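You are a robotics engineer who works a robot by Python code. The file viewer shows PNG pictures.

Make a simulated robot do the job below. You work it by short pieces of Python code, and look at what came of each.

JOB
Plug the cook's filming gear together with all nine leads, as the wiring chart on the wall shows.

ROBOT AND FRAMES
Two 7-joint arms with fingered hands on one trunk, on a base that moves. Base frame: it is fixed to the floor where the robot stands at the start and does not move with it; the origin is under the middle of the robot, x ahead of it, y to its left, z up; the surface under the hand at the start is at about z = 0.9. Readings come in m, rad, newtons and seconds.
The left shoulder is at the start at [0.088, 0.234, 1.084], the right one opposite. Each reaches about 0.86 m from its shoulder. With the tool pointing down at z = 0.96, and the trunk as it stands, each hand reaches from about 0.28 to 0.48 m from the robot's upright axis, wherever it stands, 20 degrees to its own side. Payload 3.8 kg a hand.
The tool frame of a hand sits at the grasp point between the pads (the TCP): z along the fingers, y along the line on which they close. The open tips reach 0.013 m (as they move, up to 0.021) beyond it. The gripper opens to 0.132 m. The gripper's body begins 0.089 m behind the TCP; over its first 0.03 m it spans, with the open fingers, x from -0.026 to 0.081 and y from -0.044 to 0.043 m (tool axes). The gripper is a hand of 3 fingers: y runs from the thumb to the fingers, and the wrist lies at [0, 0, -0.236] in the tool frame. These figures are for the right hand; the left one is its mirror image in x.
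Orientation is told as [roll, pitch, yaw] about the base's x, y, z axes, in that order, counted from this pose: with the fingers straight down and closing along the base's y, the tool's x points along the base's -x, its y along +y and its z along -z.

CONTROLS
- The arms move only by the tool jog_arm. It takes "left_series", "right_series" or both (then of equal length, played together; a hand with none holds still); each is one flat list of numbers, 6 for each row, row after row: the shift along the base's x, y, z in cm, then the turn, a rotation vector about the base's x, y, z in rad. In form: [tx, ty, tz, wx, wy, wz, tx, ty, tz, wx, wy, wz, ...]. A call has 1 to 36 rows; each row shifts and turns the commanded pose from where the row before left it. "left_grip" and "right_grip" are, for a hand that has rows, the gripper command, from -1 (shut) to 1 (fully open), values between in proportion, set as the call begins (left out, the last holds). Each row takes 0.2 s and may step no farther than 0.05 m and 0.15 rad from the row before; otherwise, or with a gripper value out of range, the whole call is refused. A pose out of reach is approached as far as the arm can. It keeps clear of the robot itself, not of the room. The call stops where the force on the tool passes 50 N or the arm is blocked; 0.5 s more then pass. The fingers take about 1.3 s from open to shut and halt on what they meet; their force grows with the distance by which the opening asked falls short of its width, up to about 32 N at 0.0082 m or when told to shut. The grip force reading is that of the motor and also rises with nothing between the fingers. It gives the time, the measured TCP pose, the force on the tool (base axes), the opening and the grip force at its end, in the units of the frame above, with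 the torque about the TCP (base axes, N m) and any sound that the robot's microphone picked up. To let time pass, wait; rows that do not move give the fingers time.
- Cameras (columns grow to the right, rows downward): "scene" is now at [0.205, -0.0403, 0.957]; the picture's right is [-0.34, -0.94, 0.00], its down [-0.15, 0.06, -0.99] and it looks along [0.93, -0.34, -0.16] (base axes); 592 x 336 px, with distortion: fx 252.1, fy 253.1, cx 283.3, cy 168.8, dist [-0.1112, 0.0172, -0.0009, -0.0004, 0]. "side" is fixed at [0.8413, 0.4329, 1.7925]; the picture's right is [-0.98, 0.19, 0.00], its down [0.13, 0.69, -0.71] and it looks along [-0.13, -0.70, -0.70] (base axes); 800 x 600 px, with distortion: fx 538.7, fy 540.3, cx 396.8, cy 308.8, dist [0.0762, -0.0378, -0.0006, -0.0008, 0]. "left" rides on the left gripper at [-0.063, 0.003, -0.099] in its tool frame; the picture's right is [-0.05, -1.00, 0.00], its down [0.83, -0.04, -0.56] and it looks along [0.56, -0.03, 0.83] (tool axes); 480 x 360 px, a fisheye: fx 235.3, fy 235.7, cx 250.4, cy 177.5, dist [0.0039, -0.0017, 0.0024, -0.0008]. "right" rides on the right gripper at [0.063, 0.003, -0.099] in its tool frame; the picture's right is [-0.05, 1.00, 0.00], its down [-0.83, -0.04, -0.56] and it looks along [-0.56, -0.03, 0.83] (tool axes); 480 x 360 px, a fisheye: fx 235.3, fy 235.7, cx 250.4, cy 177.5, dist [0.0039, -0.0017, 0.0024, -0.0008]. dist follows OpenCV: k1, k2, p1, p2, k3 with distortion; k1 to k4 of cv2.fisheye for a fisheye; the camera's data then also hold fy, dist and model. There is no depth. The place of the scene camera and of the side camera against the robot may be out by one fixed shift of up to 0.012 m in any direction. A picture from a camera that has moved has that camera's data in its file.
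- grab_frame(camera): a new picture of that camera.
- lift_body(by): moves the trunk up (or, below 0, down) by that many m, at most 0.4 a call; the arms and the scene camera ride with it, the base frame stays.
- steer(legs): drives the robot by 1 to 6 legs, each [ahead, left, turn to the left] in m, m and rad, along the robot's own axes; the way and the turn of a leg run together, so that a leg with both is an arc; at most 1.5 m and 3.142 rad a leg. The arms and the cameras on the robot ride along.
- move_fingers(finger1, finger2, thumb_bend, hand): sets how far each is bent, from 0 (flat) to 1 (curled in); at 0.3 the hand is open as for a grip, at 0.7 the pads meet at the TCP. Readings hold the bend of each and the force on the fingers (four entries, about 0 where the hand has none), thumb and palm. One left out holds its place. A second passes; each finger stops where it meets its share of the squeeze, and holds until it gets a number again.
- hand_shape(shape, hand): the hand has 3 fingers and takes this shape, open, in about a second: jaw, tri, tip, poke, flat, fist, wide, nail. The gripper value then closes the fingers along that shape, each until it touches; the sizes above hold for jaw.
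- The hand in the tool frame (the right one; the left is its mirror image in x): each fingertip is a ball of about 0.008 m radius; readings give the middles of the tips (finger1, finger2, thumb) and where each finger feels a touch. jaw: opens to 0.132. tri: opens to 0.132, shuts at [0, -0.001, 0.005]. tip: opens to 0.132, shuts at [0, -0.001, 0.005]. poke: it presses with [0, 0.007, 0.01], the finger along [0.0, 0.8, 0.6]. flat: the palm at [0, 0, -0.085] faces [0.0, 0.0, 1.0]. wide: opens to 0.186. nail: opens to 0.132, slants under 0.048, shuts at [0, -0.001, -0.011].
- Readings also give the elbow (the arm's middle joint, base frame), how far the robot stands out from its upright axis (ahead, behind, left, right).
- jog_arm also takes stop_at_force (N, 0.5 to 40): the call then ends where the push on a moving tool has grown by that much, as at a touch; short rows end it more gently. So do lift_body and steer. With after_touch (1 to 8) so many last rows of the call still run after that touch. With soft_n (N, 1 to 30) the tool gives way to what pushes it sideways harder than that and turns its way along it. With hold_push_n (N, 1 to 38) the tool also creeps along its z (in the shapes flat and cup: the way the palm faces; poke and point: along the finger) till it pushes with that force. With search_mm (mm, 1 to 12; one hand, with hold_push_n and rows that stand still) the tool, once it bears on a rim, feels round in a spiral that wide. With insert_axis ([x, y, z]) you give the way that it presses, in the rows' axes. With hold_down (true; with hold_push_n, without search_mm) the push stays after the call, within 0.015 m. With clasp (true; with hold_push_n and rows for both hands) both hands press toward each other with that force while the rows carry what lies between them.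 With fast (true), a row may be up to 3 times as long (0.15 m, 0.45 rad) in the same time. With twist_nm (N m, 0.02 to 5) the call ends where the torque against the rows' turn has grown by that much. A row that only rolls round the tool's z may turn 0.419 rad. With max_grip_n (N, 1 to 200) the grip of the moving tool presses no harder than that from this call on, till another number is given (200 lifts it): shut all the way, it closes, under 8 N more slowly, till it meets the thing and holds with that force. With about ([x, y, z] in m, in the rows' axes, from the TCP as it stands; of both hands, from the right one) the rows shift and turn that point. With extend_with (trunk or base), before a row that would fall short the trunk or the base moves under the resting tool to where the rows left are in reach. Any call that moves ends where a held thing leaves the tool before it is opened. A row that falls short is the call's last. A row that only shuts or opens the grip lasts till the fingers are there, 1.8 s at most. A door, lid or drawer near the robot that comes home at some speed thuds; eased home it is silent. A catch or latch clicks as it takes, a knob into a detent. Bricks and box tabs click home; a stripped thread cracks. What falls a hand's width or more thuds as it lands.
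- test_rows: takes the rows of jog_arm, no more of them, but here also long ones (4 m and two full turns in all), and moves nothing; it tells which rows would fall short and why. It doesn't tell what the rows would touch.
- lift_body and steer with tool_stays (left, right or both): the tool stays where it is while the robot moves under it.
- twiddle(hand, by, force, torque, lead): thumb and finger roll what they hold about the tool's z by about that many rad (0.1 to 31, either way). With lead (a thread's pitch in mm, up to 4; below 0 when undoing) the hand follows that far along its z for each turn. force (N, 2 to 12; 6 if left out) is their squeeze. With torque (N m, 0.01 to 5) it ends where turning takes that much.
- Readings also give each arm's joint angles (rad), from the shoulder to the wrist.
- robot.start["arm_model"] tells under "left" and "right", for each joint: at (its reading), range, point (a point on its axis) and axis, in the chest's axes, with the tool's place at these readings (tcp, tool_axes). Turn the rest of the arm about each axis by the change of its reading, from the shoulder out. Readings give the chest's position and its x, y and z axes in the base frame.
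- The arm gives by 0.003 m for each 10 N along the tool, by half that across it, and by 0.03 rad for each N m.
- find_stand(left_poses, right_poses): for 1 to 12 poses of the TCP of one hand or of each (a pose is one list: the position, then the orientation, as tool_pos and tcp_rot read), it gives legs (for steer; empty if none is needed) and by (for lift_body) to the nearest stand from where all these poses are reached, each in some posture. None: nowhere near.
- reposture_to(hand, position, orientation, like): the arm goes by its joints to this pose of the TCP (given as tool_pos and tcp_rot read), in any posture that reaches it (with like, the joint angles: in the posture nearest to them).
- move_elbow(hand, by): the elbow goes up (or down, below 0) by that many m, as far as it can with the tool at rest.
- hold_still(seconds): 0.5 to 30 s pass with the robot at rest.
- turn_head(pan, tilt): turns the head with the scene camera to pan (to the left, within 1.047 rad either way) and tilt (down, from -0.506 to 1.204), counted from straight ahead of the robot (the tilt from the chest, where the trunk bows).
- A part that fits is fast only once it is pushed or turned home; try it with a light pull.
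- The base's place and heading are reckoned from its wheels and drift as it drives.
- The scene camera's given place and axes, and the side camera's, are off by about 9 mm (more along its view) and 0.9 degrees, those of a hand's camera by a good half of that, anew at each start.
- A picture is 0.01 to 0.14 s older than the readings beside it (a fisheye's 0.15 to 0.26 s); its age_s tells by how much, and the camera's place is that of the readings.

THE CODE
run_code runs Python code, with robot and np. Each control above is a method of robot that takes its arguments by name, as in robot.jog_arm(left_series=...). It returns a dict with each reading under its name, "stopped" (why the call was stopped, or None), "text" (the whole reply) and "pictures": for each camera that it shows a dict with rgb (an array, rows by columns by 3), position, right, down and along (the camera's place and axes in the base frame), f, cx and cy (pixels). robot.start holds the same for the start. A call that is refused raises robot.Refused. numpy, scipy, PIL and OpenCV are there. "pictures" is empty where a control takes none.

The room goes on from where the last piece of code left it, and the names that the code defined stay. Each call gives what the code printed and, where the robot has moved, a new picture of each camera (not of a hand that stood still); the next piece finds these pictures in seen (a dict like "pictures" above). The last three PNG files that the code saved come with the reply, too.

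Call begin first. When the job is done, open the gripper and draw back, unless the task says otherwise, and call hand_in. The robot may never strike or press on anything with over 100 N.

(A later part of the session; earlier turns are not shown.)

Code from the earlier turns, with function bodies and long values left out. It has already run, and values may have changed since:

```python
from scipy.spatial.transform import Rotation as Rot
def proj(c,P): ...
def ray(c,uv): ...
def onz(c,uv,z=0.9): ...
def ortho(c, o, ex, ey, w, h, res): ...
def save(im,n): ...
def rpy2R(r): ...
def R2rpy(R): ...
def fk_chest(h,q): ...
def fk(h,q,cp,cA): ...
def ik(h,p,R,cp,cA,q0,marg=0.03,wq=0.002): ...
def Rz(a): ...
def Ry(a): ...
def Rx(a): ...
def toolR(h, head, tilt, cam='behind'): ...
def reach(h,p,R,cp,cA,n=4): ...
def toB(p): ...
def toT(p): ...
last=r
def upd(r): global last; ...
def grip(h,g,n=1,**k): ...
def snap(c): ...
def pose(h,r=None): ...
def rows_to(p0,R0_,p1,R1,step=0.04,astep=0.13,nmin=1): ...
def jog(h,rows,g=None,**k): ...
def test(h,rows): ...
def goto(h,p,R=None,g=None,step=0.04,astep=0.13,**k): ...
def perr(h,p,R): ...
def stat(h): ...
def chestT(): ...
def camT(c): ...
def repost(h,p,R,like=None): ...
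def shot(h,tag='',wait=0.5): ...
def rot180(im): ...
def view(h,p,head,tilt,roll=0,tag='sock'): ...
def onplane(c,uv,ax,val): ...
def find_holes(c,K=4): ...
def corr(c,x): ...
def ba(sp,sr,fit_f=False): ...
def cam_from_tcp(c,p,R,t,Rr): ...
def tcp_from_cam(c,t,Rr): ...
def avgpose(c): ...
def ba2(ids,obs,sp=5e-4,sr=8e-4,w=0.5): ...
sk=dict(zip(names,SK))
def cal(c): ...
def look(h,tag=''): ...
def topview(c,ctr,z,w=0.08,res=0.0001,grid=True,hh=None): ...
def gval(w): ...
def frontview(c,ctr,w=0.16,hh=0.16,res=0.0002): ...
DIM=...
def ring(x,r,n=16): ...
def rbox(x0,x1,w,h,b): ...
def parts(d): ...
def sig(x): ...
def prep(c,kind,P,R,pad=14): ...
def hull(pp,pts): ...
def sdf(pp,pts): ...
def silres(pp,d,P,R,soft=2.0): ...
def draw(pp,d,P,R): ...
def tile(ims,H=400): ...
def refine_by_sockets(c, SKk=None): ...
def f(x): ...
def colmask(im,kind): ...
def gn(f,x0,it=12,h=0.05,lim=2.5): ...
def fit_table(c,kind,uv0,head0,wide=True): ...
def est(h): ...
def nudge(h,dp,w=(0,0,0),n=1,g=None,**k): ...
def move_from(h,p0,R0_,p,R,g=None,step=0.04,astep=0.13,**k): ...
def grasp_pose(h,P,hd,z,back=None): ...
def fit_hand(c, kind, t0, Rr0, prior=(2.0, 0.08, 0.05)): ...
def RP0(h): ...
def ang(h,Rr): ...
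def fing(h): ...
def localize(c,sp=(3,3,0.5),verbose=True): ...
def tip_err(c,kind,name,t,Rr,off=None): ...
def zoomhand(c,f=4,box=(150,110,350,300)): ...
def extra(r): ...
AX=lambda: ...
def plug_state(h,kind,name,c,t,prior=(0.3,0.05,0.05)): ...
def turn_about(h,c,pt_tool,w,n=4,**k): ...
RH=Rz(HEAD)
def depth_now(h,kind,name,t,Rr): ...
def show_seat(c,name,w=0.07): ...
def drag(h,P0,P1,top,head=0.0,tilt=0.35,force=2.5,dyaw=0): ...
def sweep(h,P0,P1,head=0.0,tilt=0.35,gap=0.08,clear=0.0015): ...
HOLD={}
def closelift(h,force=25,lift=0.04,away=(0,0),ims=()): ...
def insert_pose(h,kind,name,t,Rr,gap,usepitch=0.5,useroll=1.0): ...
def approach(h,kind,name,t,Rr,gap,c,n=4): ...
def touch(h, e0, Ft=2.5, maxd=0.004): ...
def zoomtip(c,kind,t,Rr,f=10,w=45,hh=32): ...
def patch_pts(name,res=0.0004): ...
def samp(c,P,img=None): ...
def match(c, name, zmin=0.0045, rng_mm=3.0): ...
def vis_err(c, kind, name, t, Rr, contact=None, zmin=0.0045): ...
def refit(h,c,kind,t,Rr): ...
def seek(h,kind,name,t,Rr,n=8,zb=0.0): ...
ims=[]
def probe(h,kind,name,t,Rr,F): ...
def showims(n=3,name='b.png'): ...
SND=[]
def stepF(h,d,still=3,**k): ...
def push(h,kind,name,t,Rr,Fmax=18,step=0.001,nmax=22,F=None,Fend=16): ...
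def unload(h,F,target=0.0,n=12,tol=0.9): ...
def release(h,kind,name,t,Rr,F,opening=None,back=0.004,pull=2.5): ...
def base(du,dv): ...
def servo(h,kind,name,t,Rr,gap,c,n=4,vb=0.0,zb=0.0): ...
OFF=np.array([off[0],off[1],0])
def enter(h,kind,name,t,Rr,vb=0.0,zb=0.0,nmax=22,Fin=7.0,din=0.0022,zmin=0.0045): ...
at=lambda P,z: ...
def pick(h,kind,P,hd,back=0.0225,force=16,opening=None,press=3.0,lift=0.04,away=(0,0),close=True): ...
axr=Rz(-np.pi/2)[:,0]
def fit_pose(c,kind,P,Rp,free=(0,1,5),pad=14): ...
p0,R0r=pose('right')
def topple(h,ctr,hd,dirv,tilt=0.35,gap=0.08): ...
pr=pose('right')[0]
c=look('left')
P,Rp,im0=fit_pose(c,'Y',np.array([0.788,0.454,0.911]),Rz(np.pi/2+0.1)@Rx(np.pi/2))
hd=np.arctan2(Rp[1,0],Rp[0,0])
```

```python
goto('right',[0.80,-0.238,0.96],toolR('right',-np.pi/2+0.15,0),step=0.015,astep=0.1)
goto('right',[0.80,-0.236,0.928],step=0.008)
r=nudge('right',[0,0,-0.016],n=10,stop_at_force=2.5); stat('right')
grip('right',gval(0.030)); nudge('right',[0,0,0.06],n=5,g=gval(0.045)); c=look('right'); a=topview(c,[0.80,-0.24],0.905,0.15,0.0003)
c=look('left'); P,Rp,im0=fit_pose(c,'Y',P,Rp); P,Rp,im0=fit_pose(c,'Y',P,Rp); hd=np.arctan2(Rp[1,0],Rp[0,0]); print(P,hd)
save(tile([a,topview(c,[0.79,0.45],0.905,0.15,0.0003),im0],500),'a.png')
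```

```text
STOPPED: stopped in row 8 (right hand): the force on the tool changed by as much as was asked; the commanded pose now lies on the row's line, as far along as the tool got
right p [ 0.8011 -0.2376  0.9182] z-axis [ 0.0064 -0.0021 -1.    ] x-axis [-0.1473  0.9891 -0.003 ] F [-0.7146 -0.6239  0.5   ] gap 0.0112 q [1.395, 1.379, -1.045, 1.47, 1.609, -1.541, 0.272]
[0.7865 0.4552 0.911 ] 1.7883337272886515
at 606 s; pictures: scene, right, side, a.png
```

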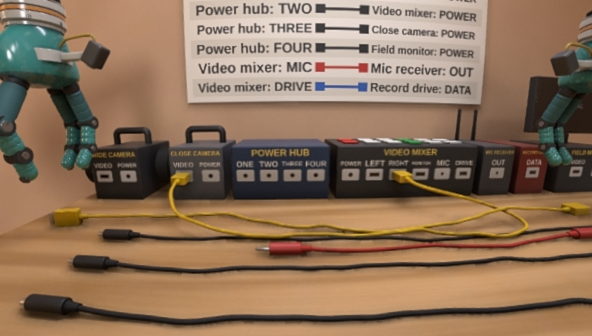

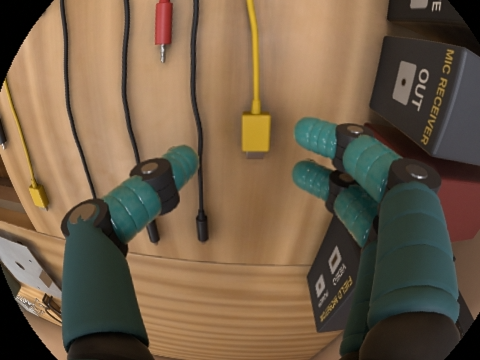

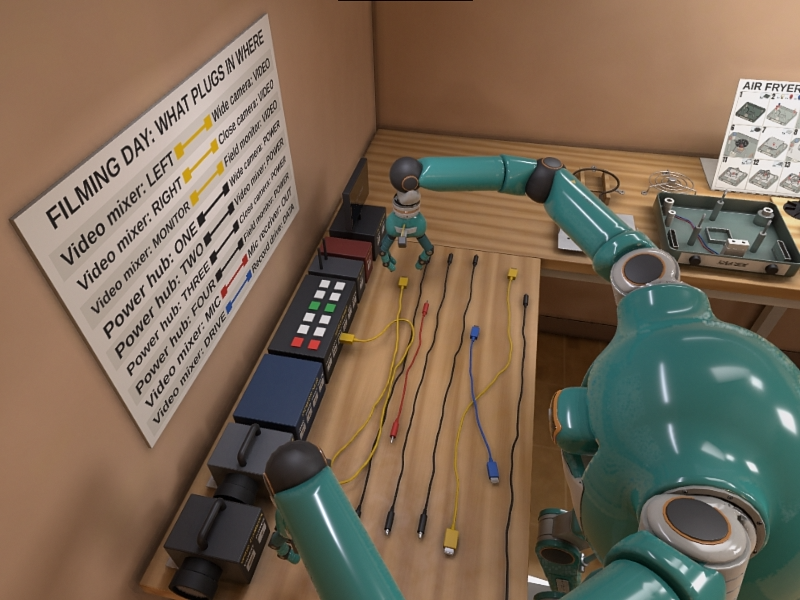

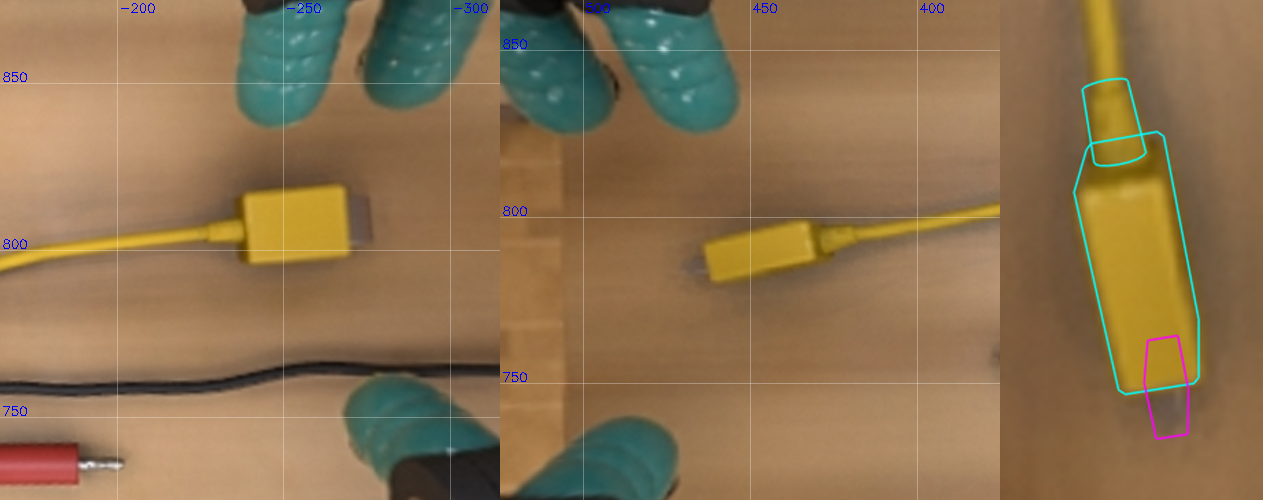

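```python
def topple(h,ctr,hd,dirv,tilt=0.35,gap=0.08,lead=0.005):
    R=toolR(h,hd,tilt); sx=1 if h=='right' else -1
    ball=np.array([sx*0.012,gap/2+0.008,0.005]); at=lambda P,z: np.array([P[0],P[1],z])-R@ball
    S0=ctr-dirv*lead
    goto(h,at(S0,0.97),R,g=gval(gap)); goto(h,at(S0,0.938),R,step=0.01); c=look(h); b0=c['tcp']+c['R']@ball
    nudge(h,np.r_[(S0-b0)[:2],-0.005],n=3); r=jog(h,[[0]*6]*12,hold_push_n=3,insert_axis=[0,0,-1]); c=look(h); print(c['tcp']+c['R']@ball,toT(last[h+'_force'])); L=[zoomhand(c,1.5,(80,60,400,300))]
    for k in range(7):
        r=nudge(h,dirv*0.004,n=12,hold_push_n=3,insert_axis=[0,0,-1]); c=look(h); b=c['tcp']+c['R']@ball; print(toT(last[h+'_force']),b); L.append(zoomhand(c,1.5,(80,60,400,300)))
        if b[2]<0.9215: break
    while len(L)<8: L.append(L[0]*0)
    save(np.vstack([np.hstack(L[:4]),np.hstack(L[4:])]),'b.png')
topple('left',P-0.015*Rz(hd)[:,0],hd,-Rz(hd)[:,1])
```

```text
[0.7851 0.4388 0.9312] [-0.0537 -0.1308  3.3   ]
[-0.5385 -0.0083  1.3   ] [0.7879 0.4413 0.9308]
[0.8522 1.3318 3.4   ] [0.7919 0.4397 0.9318]
[1.0368 1.4089 4.2   ] [0.7964 0.4408 0.931 ]
[0.245  0.9695 2.8   ] [0.8004 0.4408 0.9303]
[ 0.3774 -0.3842  1.8   ] [0.8029 0.4413 0.9278]
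[-0.1089  1.0383  1.    ] [0.8075 0.4417 0.9273]
[0.2903 1.6388 2.7   ] [0.8112 0.4422 0.9246]
at 636 s; pictures: scene, left, side, b.png
```

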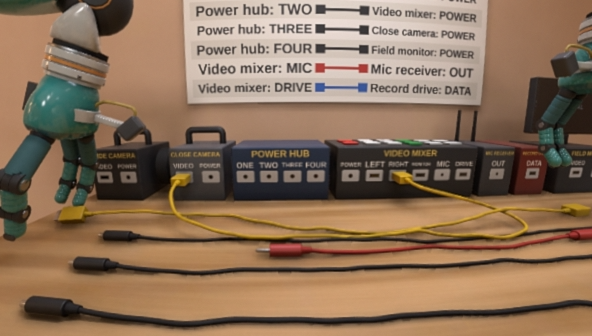

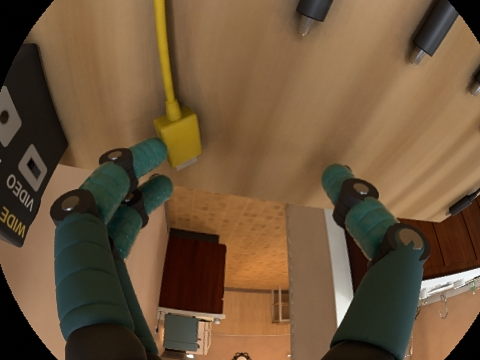

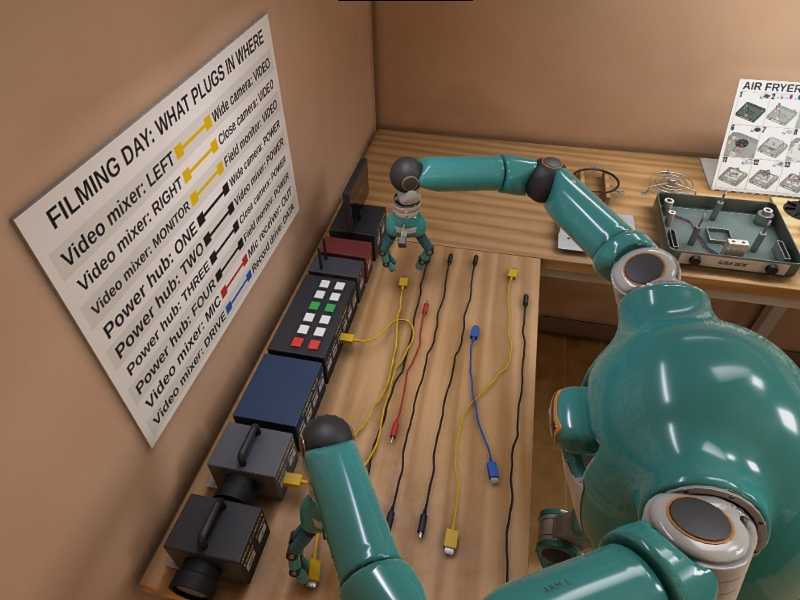

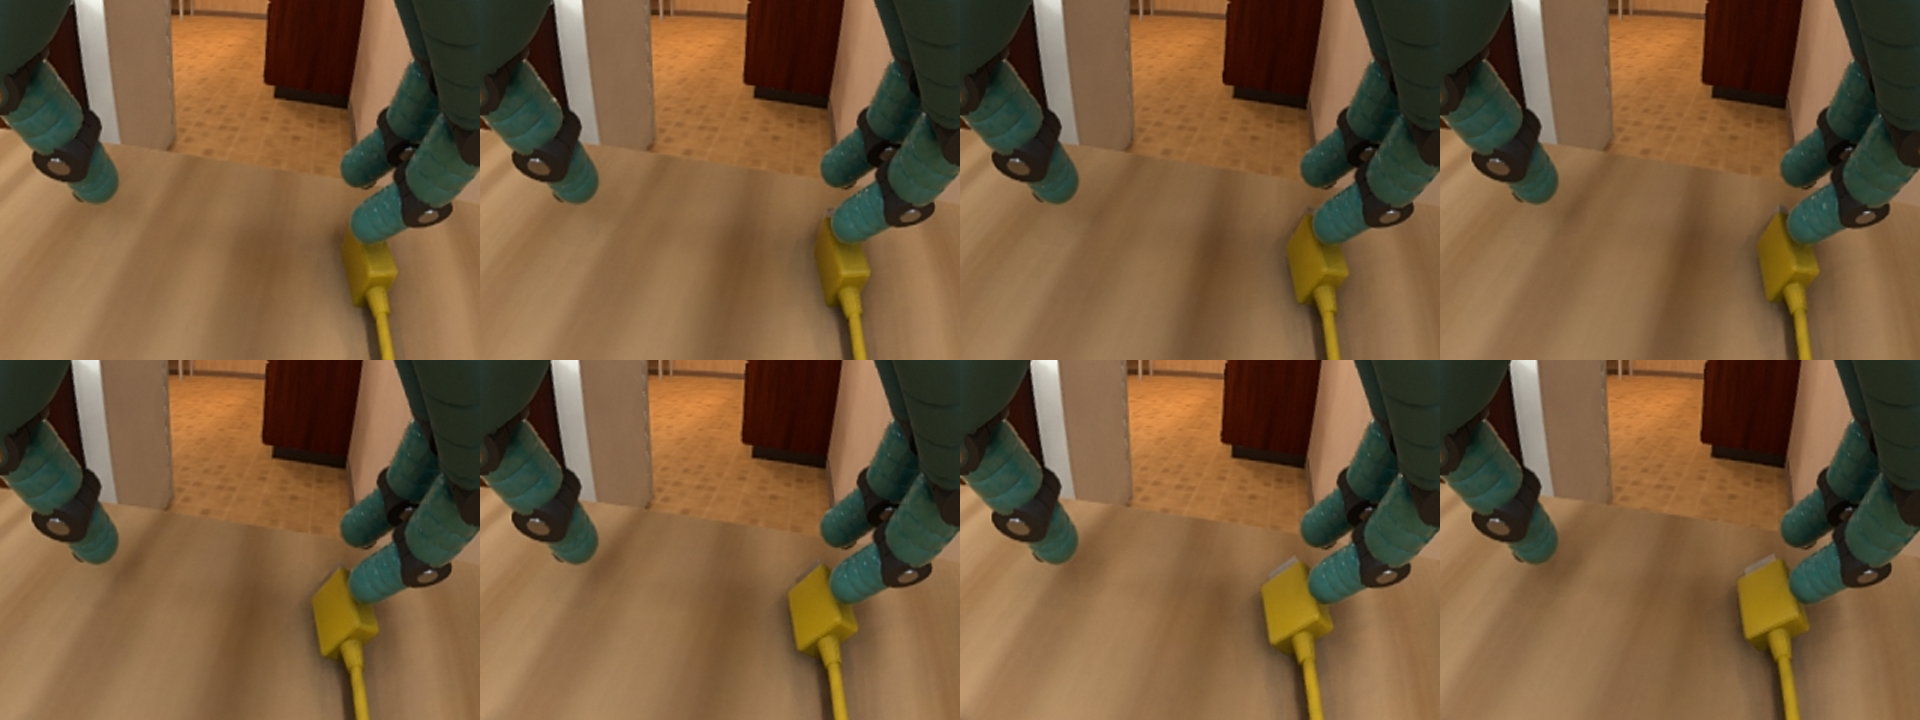

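```python
ball=np.array([-0.012,0.048,0.005]); L=[]
for k in range(3):
    r=nudge('left',-Rz(hd)[:,1]*0.0008,n=12,hold_push_n=3.5,insert_axis=[0,0,-1]); c=look('left'); b=c['tcp']+c['R']@ball; print(toT(last['left_force']),b); L.append(zoomhand(c,1.5,(80,60,400,300)))
upd(robot.hold_still(seconds=3))
for k in range(5):
    nudge('left',[0,0,0.003],n=3); c=look('left'); L.append(zoomhand(c,1.5,(80,60,400,300)))
save(np.vstack([np.hstack(L[:4]),np.hstack(L[4:])]),'b.png')
```

```text
[-0.2466  0.3305  0.4   ] [0.8129 0.4429 0.914 ]
[-2.0313  0.4514  4.1   ] [0.8134 0.4424 0.91  ]
[-0.416   0.4764  4.9   ] [0.8147 0.4433 0.9099]
at 655 s; pictures: scene, left, side, b.png
```

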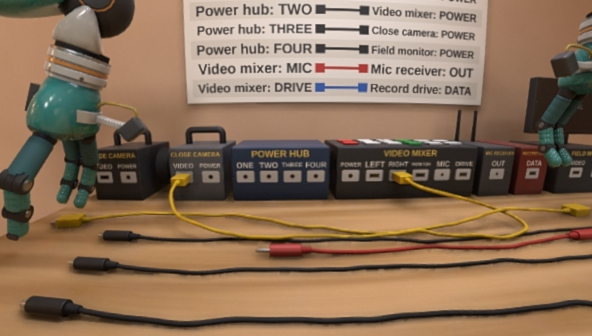

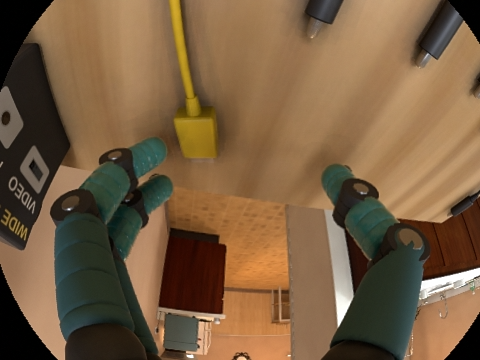

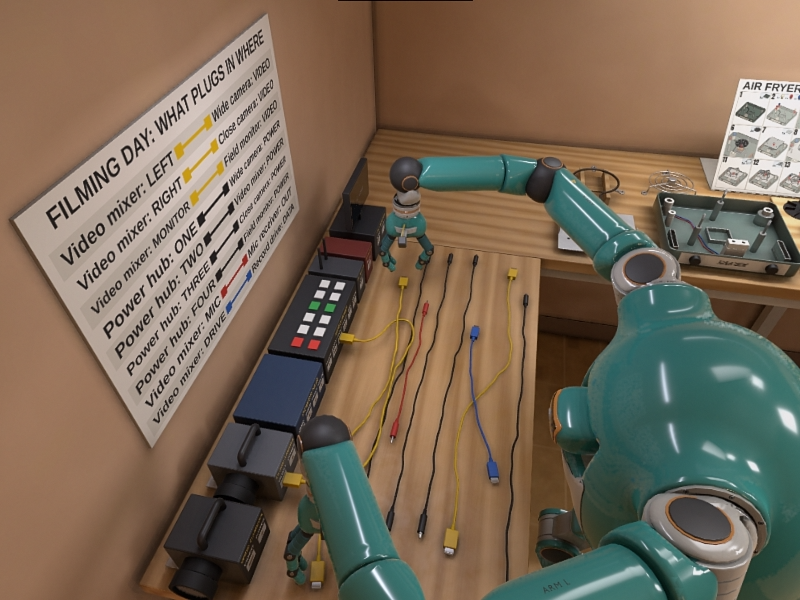

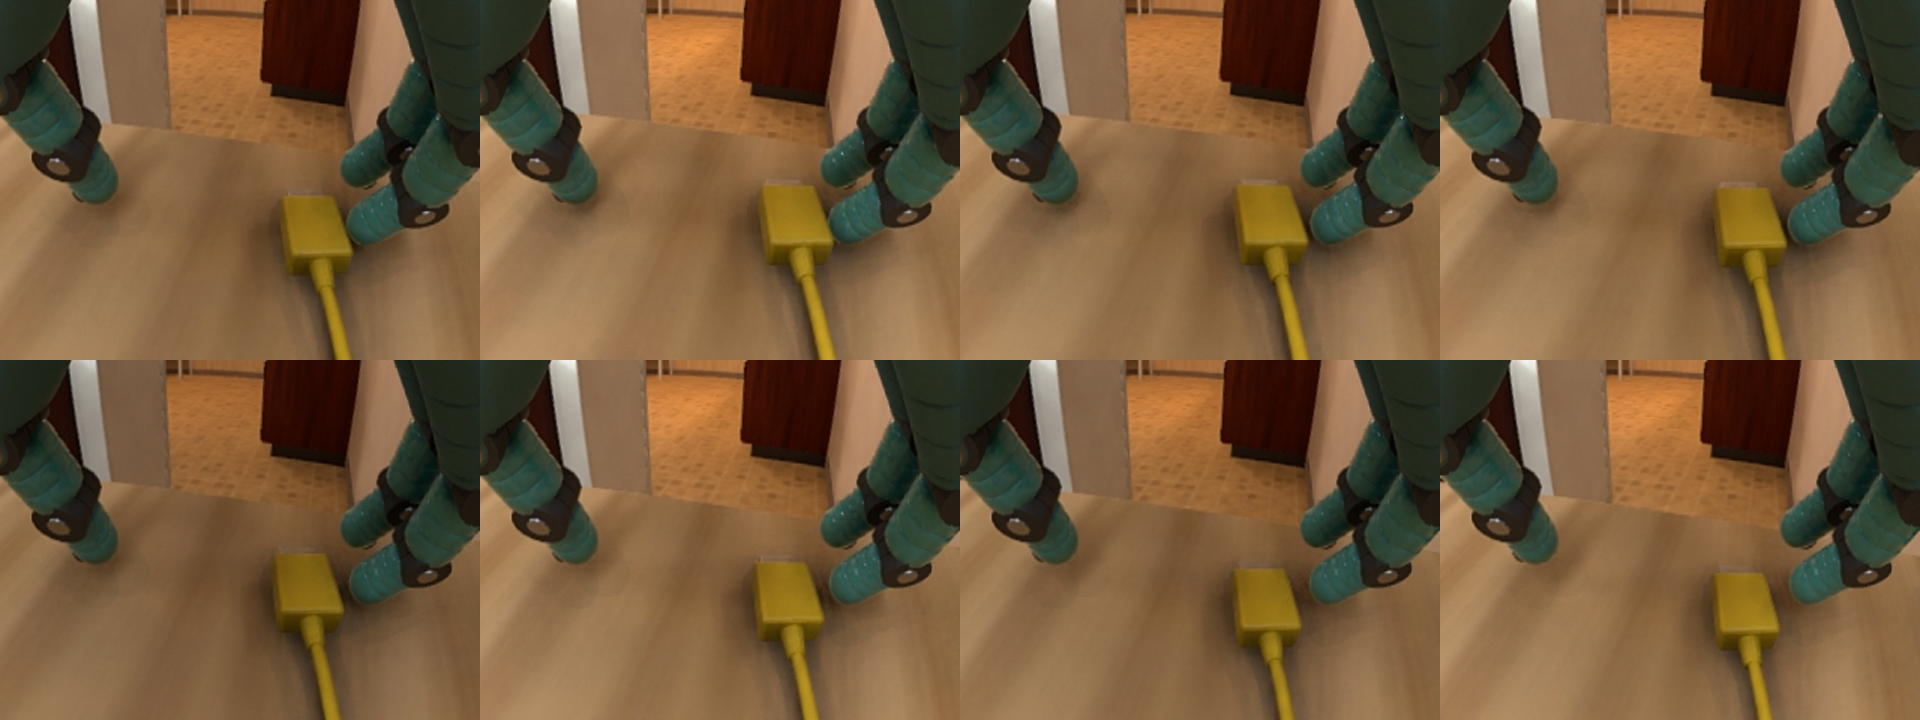

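```python
def closelift(h,force=25,lift=0.04,away=(0,0),ims=()):
    H=HOLD[h]; grip(h,-1,max_grip_n=force)
    for i in range(4):
        if last[h+'_gripper_force']>0.6*force: break
        stepF(h,[0,0,0.0004 if toT(last[h+'_force'])[2]>2 else 0],still=2)
    fing(h)
    nudge(h,[away[0],away[1],lift],n=5); c=look(h); fing(h)
    t,Rr,im2=fit_hand(c,H['kind'],H['t0'],RP0(h),prior=(0.2,0.03,0.05)); print('inhand',t*1000,ang(h,Rr)); H['t']=t; H['Rr']=Rr
    save(tile([zoomhand(c),*ims,im2],600),'a.png'); return True
nudge('left',[0,0,0.03],n=3); goto('left',[0.79,0.44,0.98],toolR('left',np.pi/2+0.2,0),g=gval(0.04)); c=look('left')
P,hd,im=fit_table(c,'Y',[0.795,0.457],np.pi/2+0.2); print(P,hd)
pick('left','Y',P,hd,back=0.0183,force=18,press=1.3)
```

```text
[0.789  0.4563 0.906 ] 1.8190287939952543
pre err [-0.3696 -0.741  -1.4047]
pre err [-0.3288  0.674  -0.1716]
down at [0.7958 0.4367 0.914 ] t0 [20.2201 -0.8335  8.1524] yaw [-0.0026  0.0063 -0.0031]
left gap 0.03 gf 0.1 ff [1.2, 0.8, 0.0, 0.1, 0.4, 0.0] tips [[-0.0117, 0.0234, 0.005], [0.0121, 0.023, 0.0048], [0.0007, -0.0247, 0.0039]] F [0.5687 0.4545 1.9   ] M [-0.0161 -0.0393  0.01  ]
left gap 0.0163 gf 16.2 ff [2.0, 0.8, 0.0, 0.1, 4.0, 0.1] tips [[-0.0121, 0.0176, 0.0061], [0.0123, 0.0169, 0.0059], [-0.0001, -0.0178, 0.0052]] F [-0.1543  0.369   3.5   ] M [-0.0231  0.0554 -0.03  ]
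left gap 0.0168 gf 12.8 ff [4.9, 6.4, 0.0, 0.0, 11.7, 0.1] tips [[-0.013, 0.0159, 0.0049], [0.0116, 0.0163, 0.0051], [-0.0001, -0.016, 0.0042]] F [ 0.3774 -0.3842 -0.1   ] M [-0.0223  0.0015 -0.01  ]
inhand [21.0484 -0.7936  8.0042] [ 0.0097 -0.0077  0.0903]
at 672 s; pictures: scene, left, side, a.png
```

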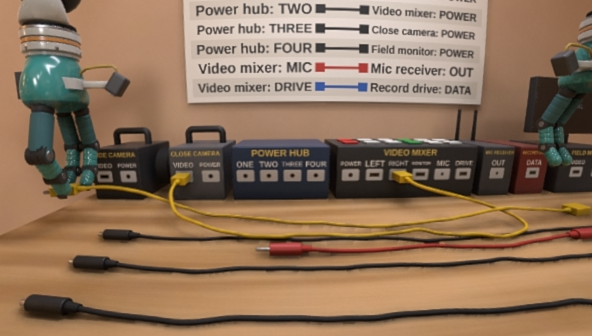

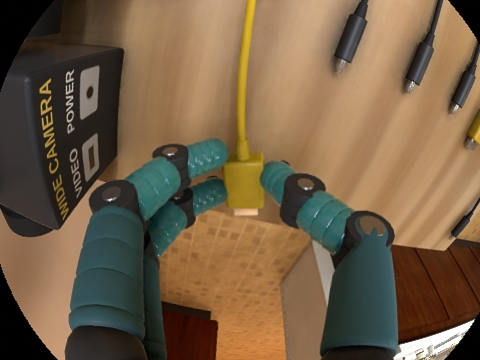

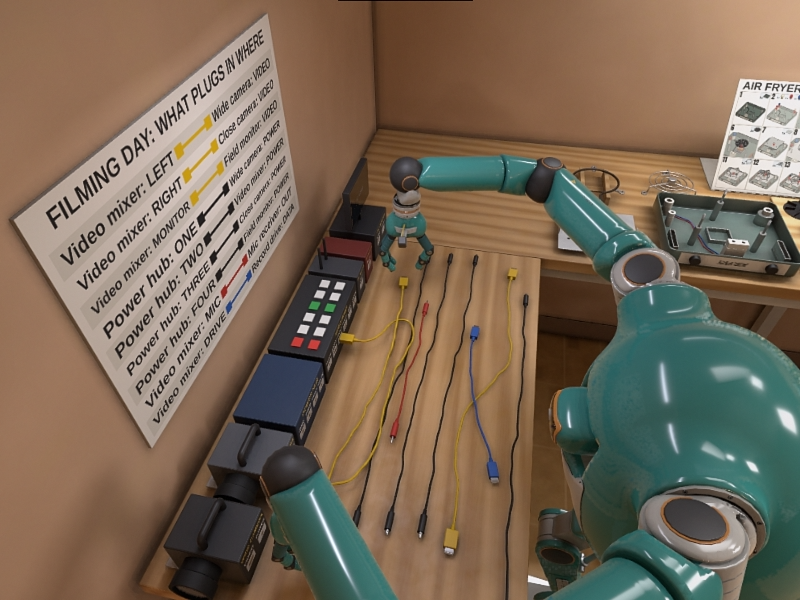

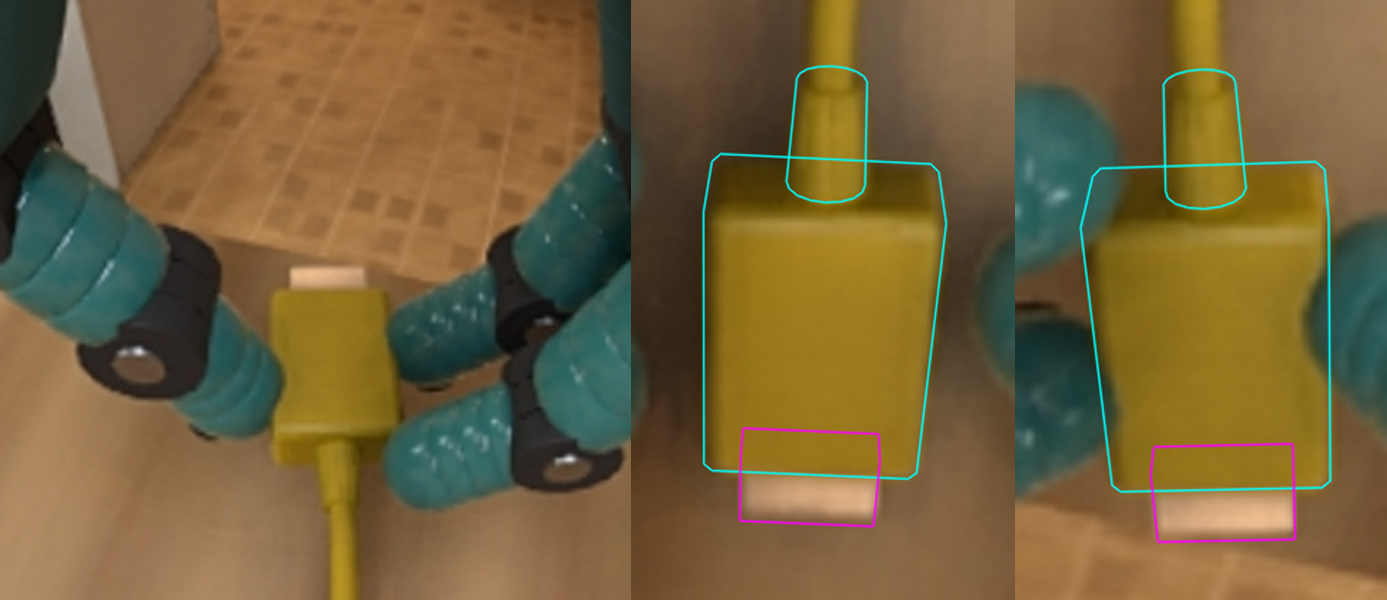

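```python
def settle_on(h,kind,P,hd,back,press=1.0,tol=0.0006):
    # hand is low over the table with the plug between the tips
    for i in range(7):
        c=look(h); P,hd,im1=fit_table(c,kind,P,hd,False); t0=c['R'].T@(P-c['tcp'])
        p,R=grasp_pose(h,P,hd,c['tcp'][2],back); e=p-c['tcp']; Fz=toT(last[h+'_mean force'])[2]
        print('err',np.round(e[:2]*1000,1),'z %.4f'%c['tcp'][2],'Fz %.1f'%Fz)
        ea=e@Rz(hd); good=abs(ea[0])<tol and abs(ea[1])<0.0012
        if good and (Fz>press*0.6 or i>=5): break
        if not good and Fz>0.8: stepF(h,[0,0,0.0008],still=0)
        dz=np.clip(0.9143-c['tcp'][2],-0.004,0)
        if good or Fz>0.8: dz=min(dz,-0.0007)
        if good: e=e*0
        move_from(h,c['tcp'],c['R'],c['tcp']+e*0.9+[0,0,dz if Fz<=0.8 else 0],R if not good else c['R'],step=0.003)
        if Fz>0.8: stepF(h,[0,0,-0.0008],still=0)
    HOLD[h]=dict(kind=kind,t0=t0,t=t0,Rr=RP0(h)); print('t0',t0*1000); return c,t0,im1
def pick(h,kind,P,hd,back=0.0183,force=18,opening=None,lift=0.04,away=(0,0),close=True):
    d=DIM[kind]; opening=opening or d['W']+0.009
    p,R=grasp_pose(h,P,hd,0.95,back); goto(h,p,R,g=gval(opening),step=0.02); c=look(h)
    P,hd,im0=fit_table(c,kind,P,hd,True)
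    p,R=grasp_pose(h,P,hd,0.925,back); move_from(h,c['tcp'],c['R'],p,R,step=0.01,stop_at_force=4); c=look(h)
    P,hd,im1=fit_table(c,kind,P,hd,False)
    p,R=grasp_pose(h,P,hd,0.917,back); move_from(h,c['tcp'],c['R'],p,R,step=0.003,stop_at_force=4)
    c,t0,im1=settle_on(h,kind,P,hd,back)
    if not close or c['tcp'][2]>0.9158 or abs(t0[1])>0.003 or abs(abs(t0[0])-back)>0.0012:
        print('NOT CLOSING'); save(tile([zoomhand(c),im0,im1],600),'a.png'); return False
    return closelift(h,force,lift,away,[im1])
def putdown(h,opening):
    p=pose(h)[0]; goto(h,[p[0],p[1],0.921],step=0.008)
    r=nudge(h,[0,0,-0.009],n=6,stop_at_force=2.5); grip(h,gval(opening)); stepF(h,[0,0,0.001],still=0)
putdown('left',0.030); c=look('left'); H=HOLD['left']
P=c['tcp']+c['R']@H['t']; Rp=c['R']@H['Rr']; hd=np.arctan2(Rp[1,0],Rp[0,0]); P,hd,im=fit_table(c,'Y',P,hd); print(P,hd)
c,t0,im1=settle_on('left','Y',P,hd,0.0175)
if abs(t0[0]-0.0175)<0.001: closelift('left',18,0.04,(0,0),[im1])
else: save(tile([zoomhand(c),im1],600),'a.png')
```

```text
STOPPED: stopped in row 6 (left hand): the force on the tool changed by as much as was asked; the commanded pose now lies on the row's line, as far along as the tool got
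[0.7895 0.4569 0.906 ] 1.9204362652392
err [-0.4  3.7] z 0.9144 Fz -0.1
err [0.3 1.8] z 0.9156 Fz -0.4
err [ 0.5 -0.1] z 0.9136 Fz 0.2
err [-0.4 -0. ] z 0.9140 Fz 3.0
t0 [17.6276 -0.3389  7.9788]
left gap 0.0149 gf 18.1 ff [8.2, 9.6, 0.0, 0.0, 17.0, 0.0] tips [[-0.0115, 0.0175, 0.0052], [0.0122, 0.0161, 0.0054], [-0.0005, -0.016, 0.004]] F [ 0.5317 -0.7532  0.7   ] M [-0.0238 -0.0208  0.02  ]
left gap 0.0149 gf 18.3 ff [8.2, 8.9, 0.0, 0.1, 17.0, 0.0] tips [[-0.0115, 0.0175, 0.0052], [0.0122, 0.0161, 0.0054], [-0.0005, -0.016, 0.004]] F [-0.7767 -0.2163  0.1   ] M [-0.0146 -0.0169 -0.01  ]
inhand [17.6621  0.4384  8.1272] [0.0033 0.0057 0.0148]
at 685 s; pictures: scene, left, side, a.png
```

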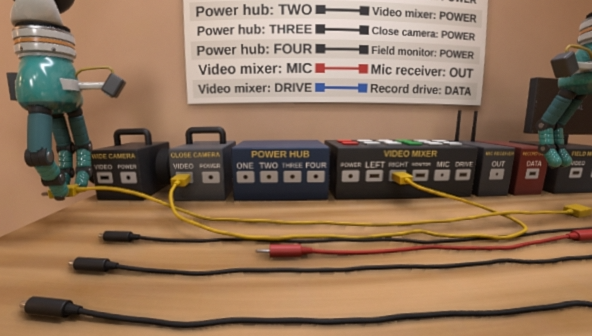

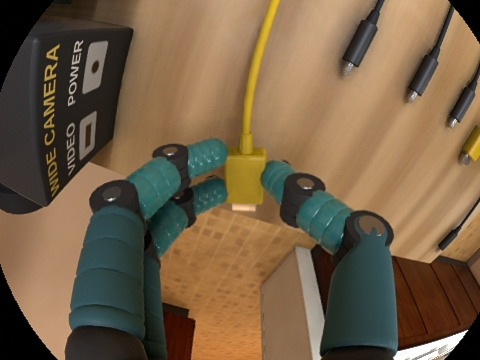

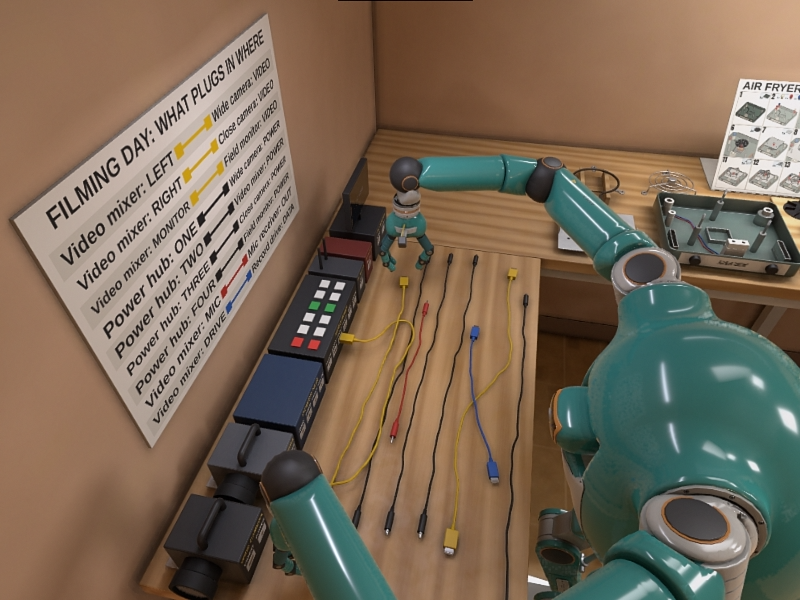

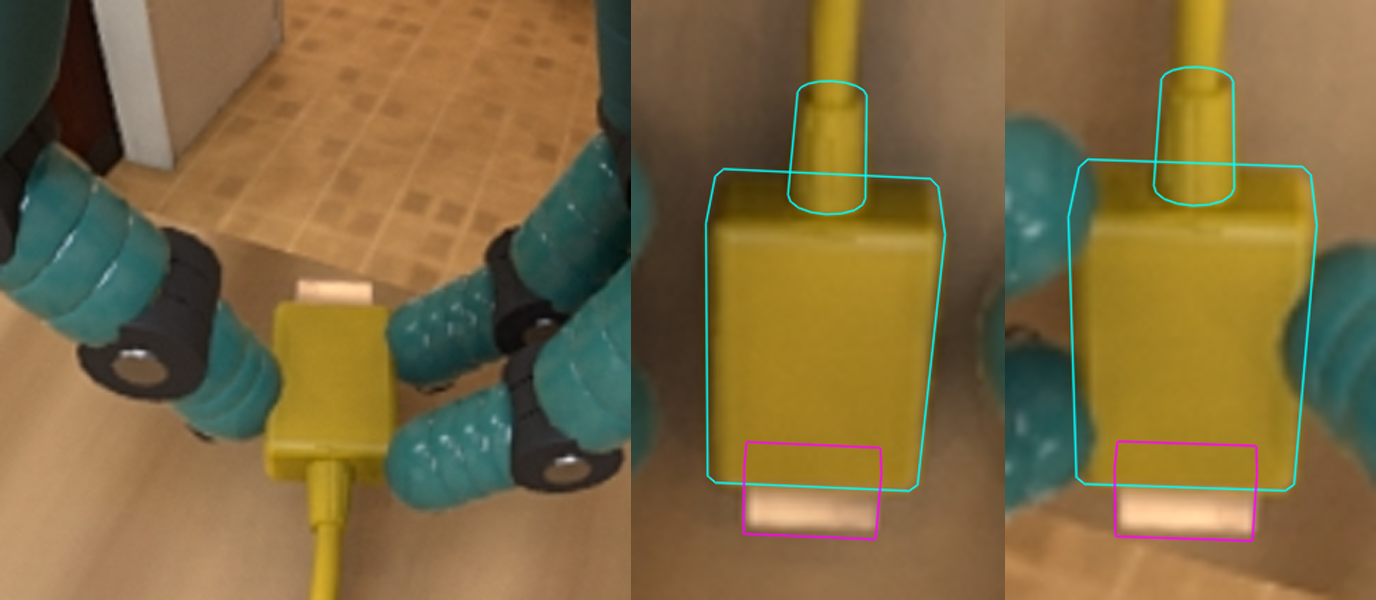

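```python
def meas(h,kind,name,t,Rr,zmin=0.0045):
    c=look(h); t2,Rr2=refit(h,c,kind,t,Rr)
    x,q,mm=match(c,name,zmin); cam=c['position']+OFF
    S=sk[name]+x[0]*RH[:,1]+np.array([0,0,x[1]]); rr=(S+np.array([0,0,0.012])-cam)@RH
    e=(c['tcp']+OFF+c['R']@(t2+Rr2[:,0]*DIM[kind]['tl'])-S)@RH
    e0=e+x[1]/rr[2]*rr; s=e0[0]-e0[2]*rr[0]/rr[2]
    return c,t2,Rr2,e0,s,q
def enter(h,kind,name,t,Rr,vb=0.0,zb=0.0,Fin=12.0,sin=0.0027,zmin=0.0045,g0=0.0015):
    F=stepF(h,[0,0,0],still=2); 
    for i in range(12):   # free phase
        c,t2,Rr2,e0,s,q=meas(h,kind,name,t,Rr,zmin); fx=-F[0]
        print('free F',np.round(F,1),'e',np.round(e0*1000,1),'s %.1f'%(s*1000),'q %.2f'%q,'slip',np.round((t2-t)[:2]*1000,1),'yaw %.2f'%ang(h,Rr2)[2])
        if q<0.7: print('BAD MATCH'); return False,F
        dv=vb-e0[1]; dz=zb-e0[2]; al=abs(dv)<0.0005 and abs(dz)<0.0006
        if fx>1.5 or (al and e0[0]>-0.0012): break
        adv=(-e0[0]+0.0002 if al else -e0[0]-g0); adv=float(np.clip(adv*0.85,-0.001,0.006))
        F=stepF(h,[adv,dv*0.75,dz*0.7],still=2)
    ims.append(zoomtip(c,kind,t,Rr,5)); back=0
    for i in range(16):
        fx=-F[0]
        if s>sin: return True,F
        if fx>Fin: return False,F
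        dv=vb-e0[1]
        if s<0.0012 and abs(dv)>0.0007 and back<3:
            back+=1; stepF(h,[-fx*0.0003-0.0004,0,0],still=0); F=stepF(h,[0,dv,(zb-e0[2])*0.6],still=2)
        else:
            lat=np.clip(np.sign(F[1:])*np.maximum(abs(F[1:])-0.6,0)*0.00015,-0.0004,0.0004)
            F=stepF(h,[0.001,lat[0]+(np.clip(dv*0.4,-3e-4,3e-4) if s<0.0015 else 0),lat[1]],still=2)
        c,t2,Rr2,e0,s,q=meas(h,kind,name,t,Rr,zmin); ims.append(zoomtip(c,kind,t,Rr,5))
        print('cont F',np.round(F,1),'e',np.round(e0*1000,1),'s %.1f'%(s*1000),'q %.2f'%q,'slip',np.round((t2-t)[:2]*1000,1),'yaw %.2f'%ang(h,Rr2)[2])
    return False,F
def stage(h,kind,name,gap=0.02):
    global OFF
    H=HOLD[h]; p,R=insert_pose(h,kind,name,H['t'],H['Rr'],gap); goto(h,p,R,step=0.02); c=look(h)
    off=localize(c)
    if off is not None: OFF=np.array([off[0],off[1],0])
    t,Rr=refit(h,c,kind,H['t'],H['Rr']); print('inhand',t*1000,ang(h,Rr)); H['t']=t; H['Rr']=Rr
    c,e=servo(h,kind,name,t,Rr,0.007,c,2); return t,Rr
H=HOLD['left']; p,R=insert_pose('left','Y','WV',H['t'],H['Rr'],0.025)
goto('left',[0.80,0.44,0.96],toolR('left',0.8,0),astep=0.1); goto('left',[0.815,0.45,0.955],R,astep=0.1)
t,Rr=stage('left','Y','WV')
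ims.clear(); ok,F=enter('left','Y','WV',t,Rr,vb=-0.0002); print(ok); ims[:]=ims[-8:]; showims(4)
```

```text
seen ['H1', 'CP', 'WV'] off [-0.7775 -0.3346 -0.7084] rot [-0.4069  0.1773  3.9368] res 0.12445746679574654
inhand [17.7481  0.0467  8.1271] [0.0033 0.0057 0.0157]
servo err [-20.02   0.4    1.36] q 0.97
servo err [-6.3  -0.02 -1.47] q 0.95
free F [-0.1 -0.3 -0.1] e [-6.3  0.1 -1.4] s -7.9 q 0.95 slip [ 0.1 -0.1] yaw 0.02
free F [ 0.1 -0.1 -0.1] e [-2.9 -0.8  0.6] s -2.3 q 0.94 slip [-0.1 -0.2] yaw 0.02
free F [ 0.2 -0.3 -0.2] e [-1.2  0.9 -1.1] s -2.4 q 0.94 slip [-0.  -0.3] yaw 0.03
free F [-0.   0.1 -0.4] e [-2.9 -0.3  0.6] s -2.3 q 0.94 slip [-0.  -0.1] yaw 0.02
free F [-0.7 -0.  -0.4] e [-0.1 -0.3  0.4] s 0.2 q 0.93 slip [-0.1  0. ] yaw 0.02
cont F [-2.7  0.4 -0.1] e [ 0.4 -0.4  0.9] s 1.3 q 0.91 slip [-0.2  0.1] yaw 0.02
cont F [-3.7  1.1  0.1] e [ 1.2 -0.3  0.3] s 1.5 q 0.92 slip [-0.2 -0.5] yaw 0.03
cont F [-4.6  0.7  1. ] e [ 2.6 -0.3 -0.6] s 2.0 q 0.92 slip [-0.3 -0.3] yaw 0.02
cont F [-6.9  0.7  0.7] e [ 2.6 -0.2 -0.3] s 2.4 q 0.91 slip [-0.4 -0.3] yaw 0.02
cont F [-7.   0.4  0.9] e [ 2.8 -0.3  0.3] s 3.1 q 0.90 slip [-0.4 -0.2] yaw 0.02
True
at 705 s; pictures: scene, left, side, b.png
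```

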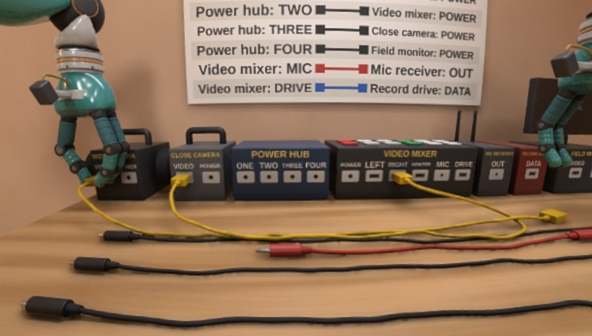

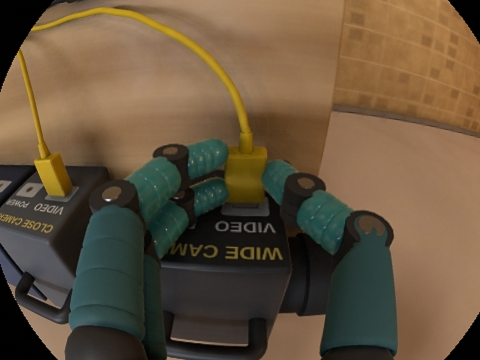

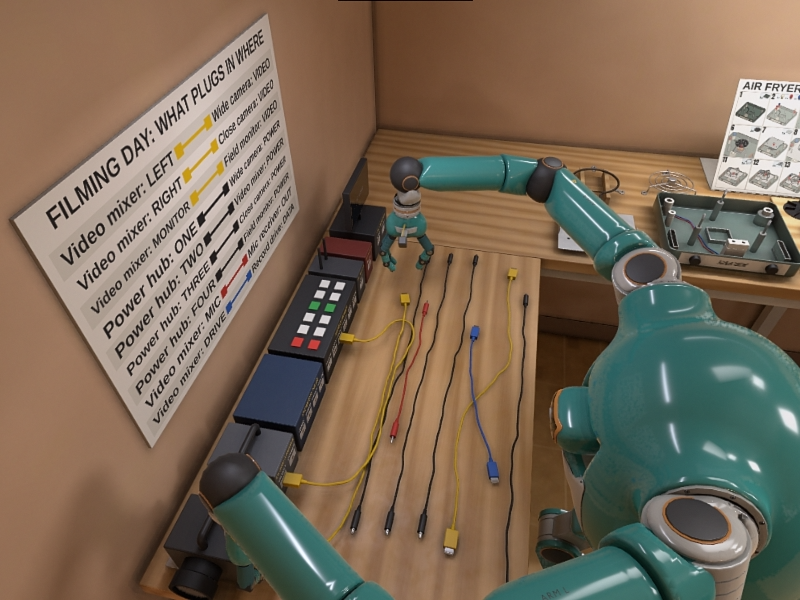

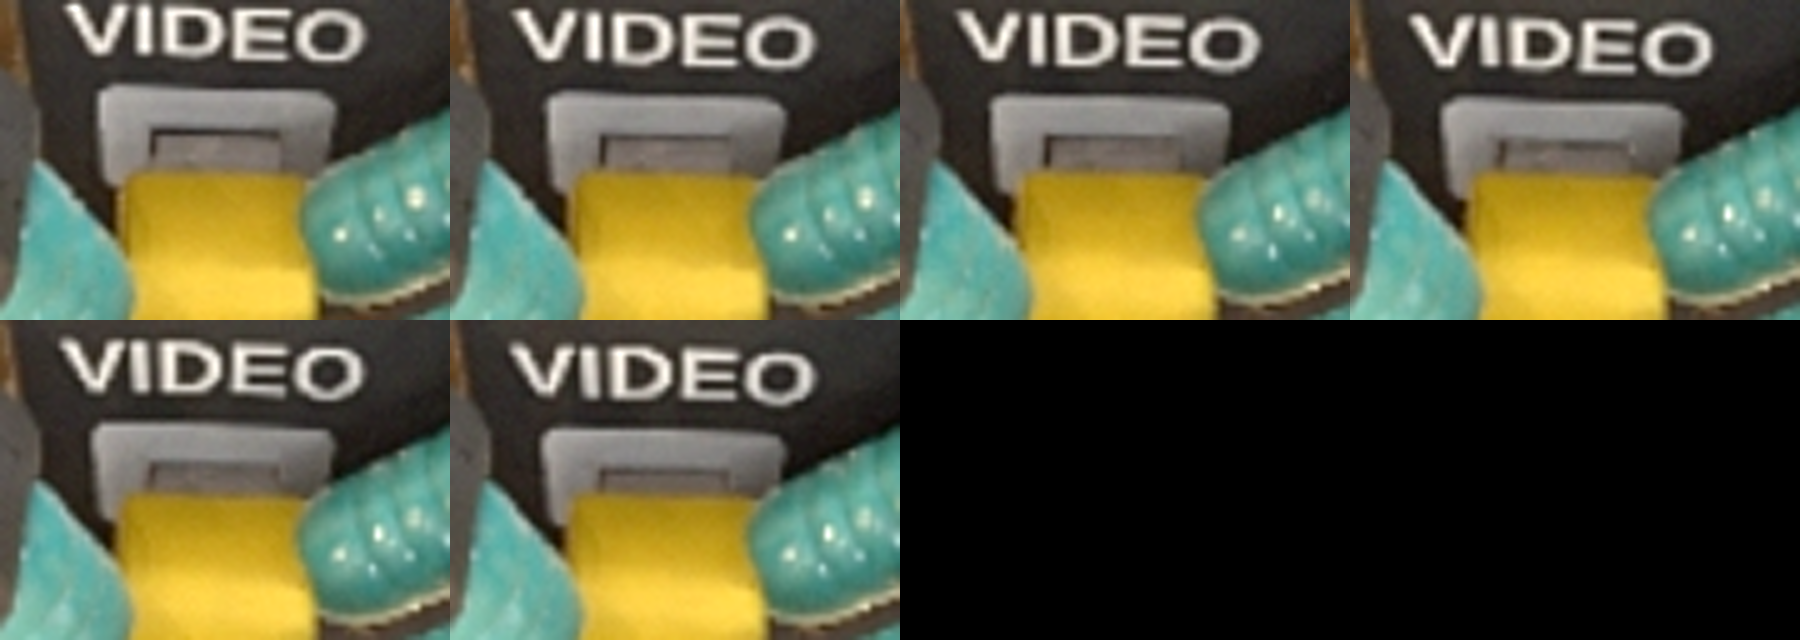

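```python
def push(h,kind,name,t,Rr,Fmax=18,step=0.001,nmax=22,F=None,Fend=15):
    if F is None: F=stepF(h,[0,0,0])
    SND.clear()
    for i in range(nmax):
        lat=np.clip(np.sign(F[1:])*np.maximum(abs(F[1:])-0.5,0)*0.00015,-0.0005,0.0005)
        F=stepF(h,np.r_[step,lat],still=2); print('tip',np.round(depth_now(h,kind,name,t,Rr),1),'F',np.round(F,1),'M',np.round(toT(last[h+'_moment']),2),'ff',last[h+'_finger forces'][:2],last[h+'_finger forces'][4])
        if F[0]<-Fmax or (any('snap' in s or 'click' in s for s in SND) and F[0]<-Fend): break
    return F
F=push('left','Y','WV',t,Rr,F=F); print(last.get('left_touch'))
c,t2,Rr2,e0,s,q=meas('left','Y','WV',t,Rr,0.0085); print(e0*1000,s*1000,q,(t2-t)*1000); save(zoomhand(c),'a.png')
```

```text
tip [ 6.1 -1.  -0.2] F [-8.4  0.9  0.7] M [0.02 0.05 0.03] ff [9.0, 8.9] 18.6
tip [ 6.6 -0.9 -0.1] F [-9.5  1.   0.9] M [0.04 0.05 0.04] ff [8.9, 9.0] 18.6
tip [ 6.2  0.  -0.1] F [-11.5  -0.1   1.1] M [-0.03  0.04  0.02] ff [9.0, 9.1] 18.4
tip [ 6.2  0.  -0.1] F [-11.2   0.5   0.7] M [0.03 0.06 0.  ] ff [8.9, 9.1] 18.4
tip [ 6.6 -0.   0.4] F [-12.5   0.7   1. ] M [0.03 0.12 0.01] ff [9.1, 9.2] 18.4
tip [ 9.6 -0.8  0.7] F [-10.1   0.    0.7] M [ 0.02  0.03 -0.04] ff [9.0, 10.5] 18.3
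    ['heard: snap']
tip [10.2 -0.9  0.7] F [-12.    0.1   0.7] M [-0.01 -0.   -0.09] ff [8.9, 12.1] 18.4
tip [ 9.4 -1.4  1.2] F [-14.3   0.6   1.4] M [ 0.01 -0.05 -0.17] ff [8.9, 14.1] 18.5
tip [ 9.8 -1.4  1.1] F [-16.6   0.9   1.4] M [-0.03 -0.12 -0.26] ff [9.1, 17.5] 18.7
[[-0.0118, 0.0115, 0.0055], [0.0124, 0.0106, 0.005], [0.0, -0.0107, 0.0036]]
[ 7.2562 -0.5651  0.961 ] 8.118463869227856 0.9372314810752869 [-0.9346  0.1584  0.    ]
at 712 s; pictures: scene, left, side, a.png
```

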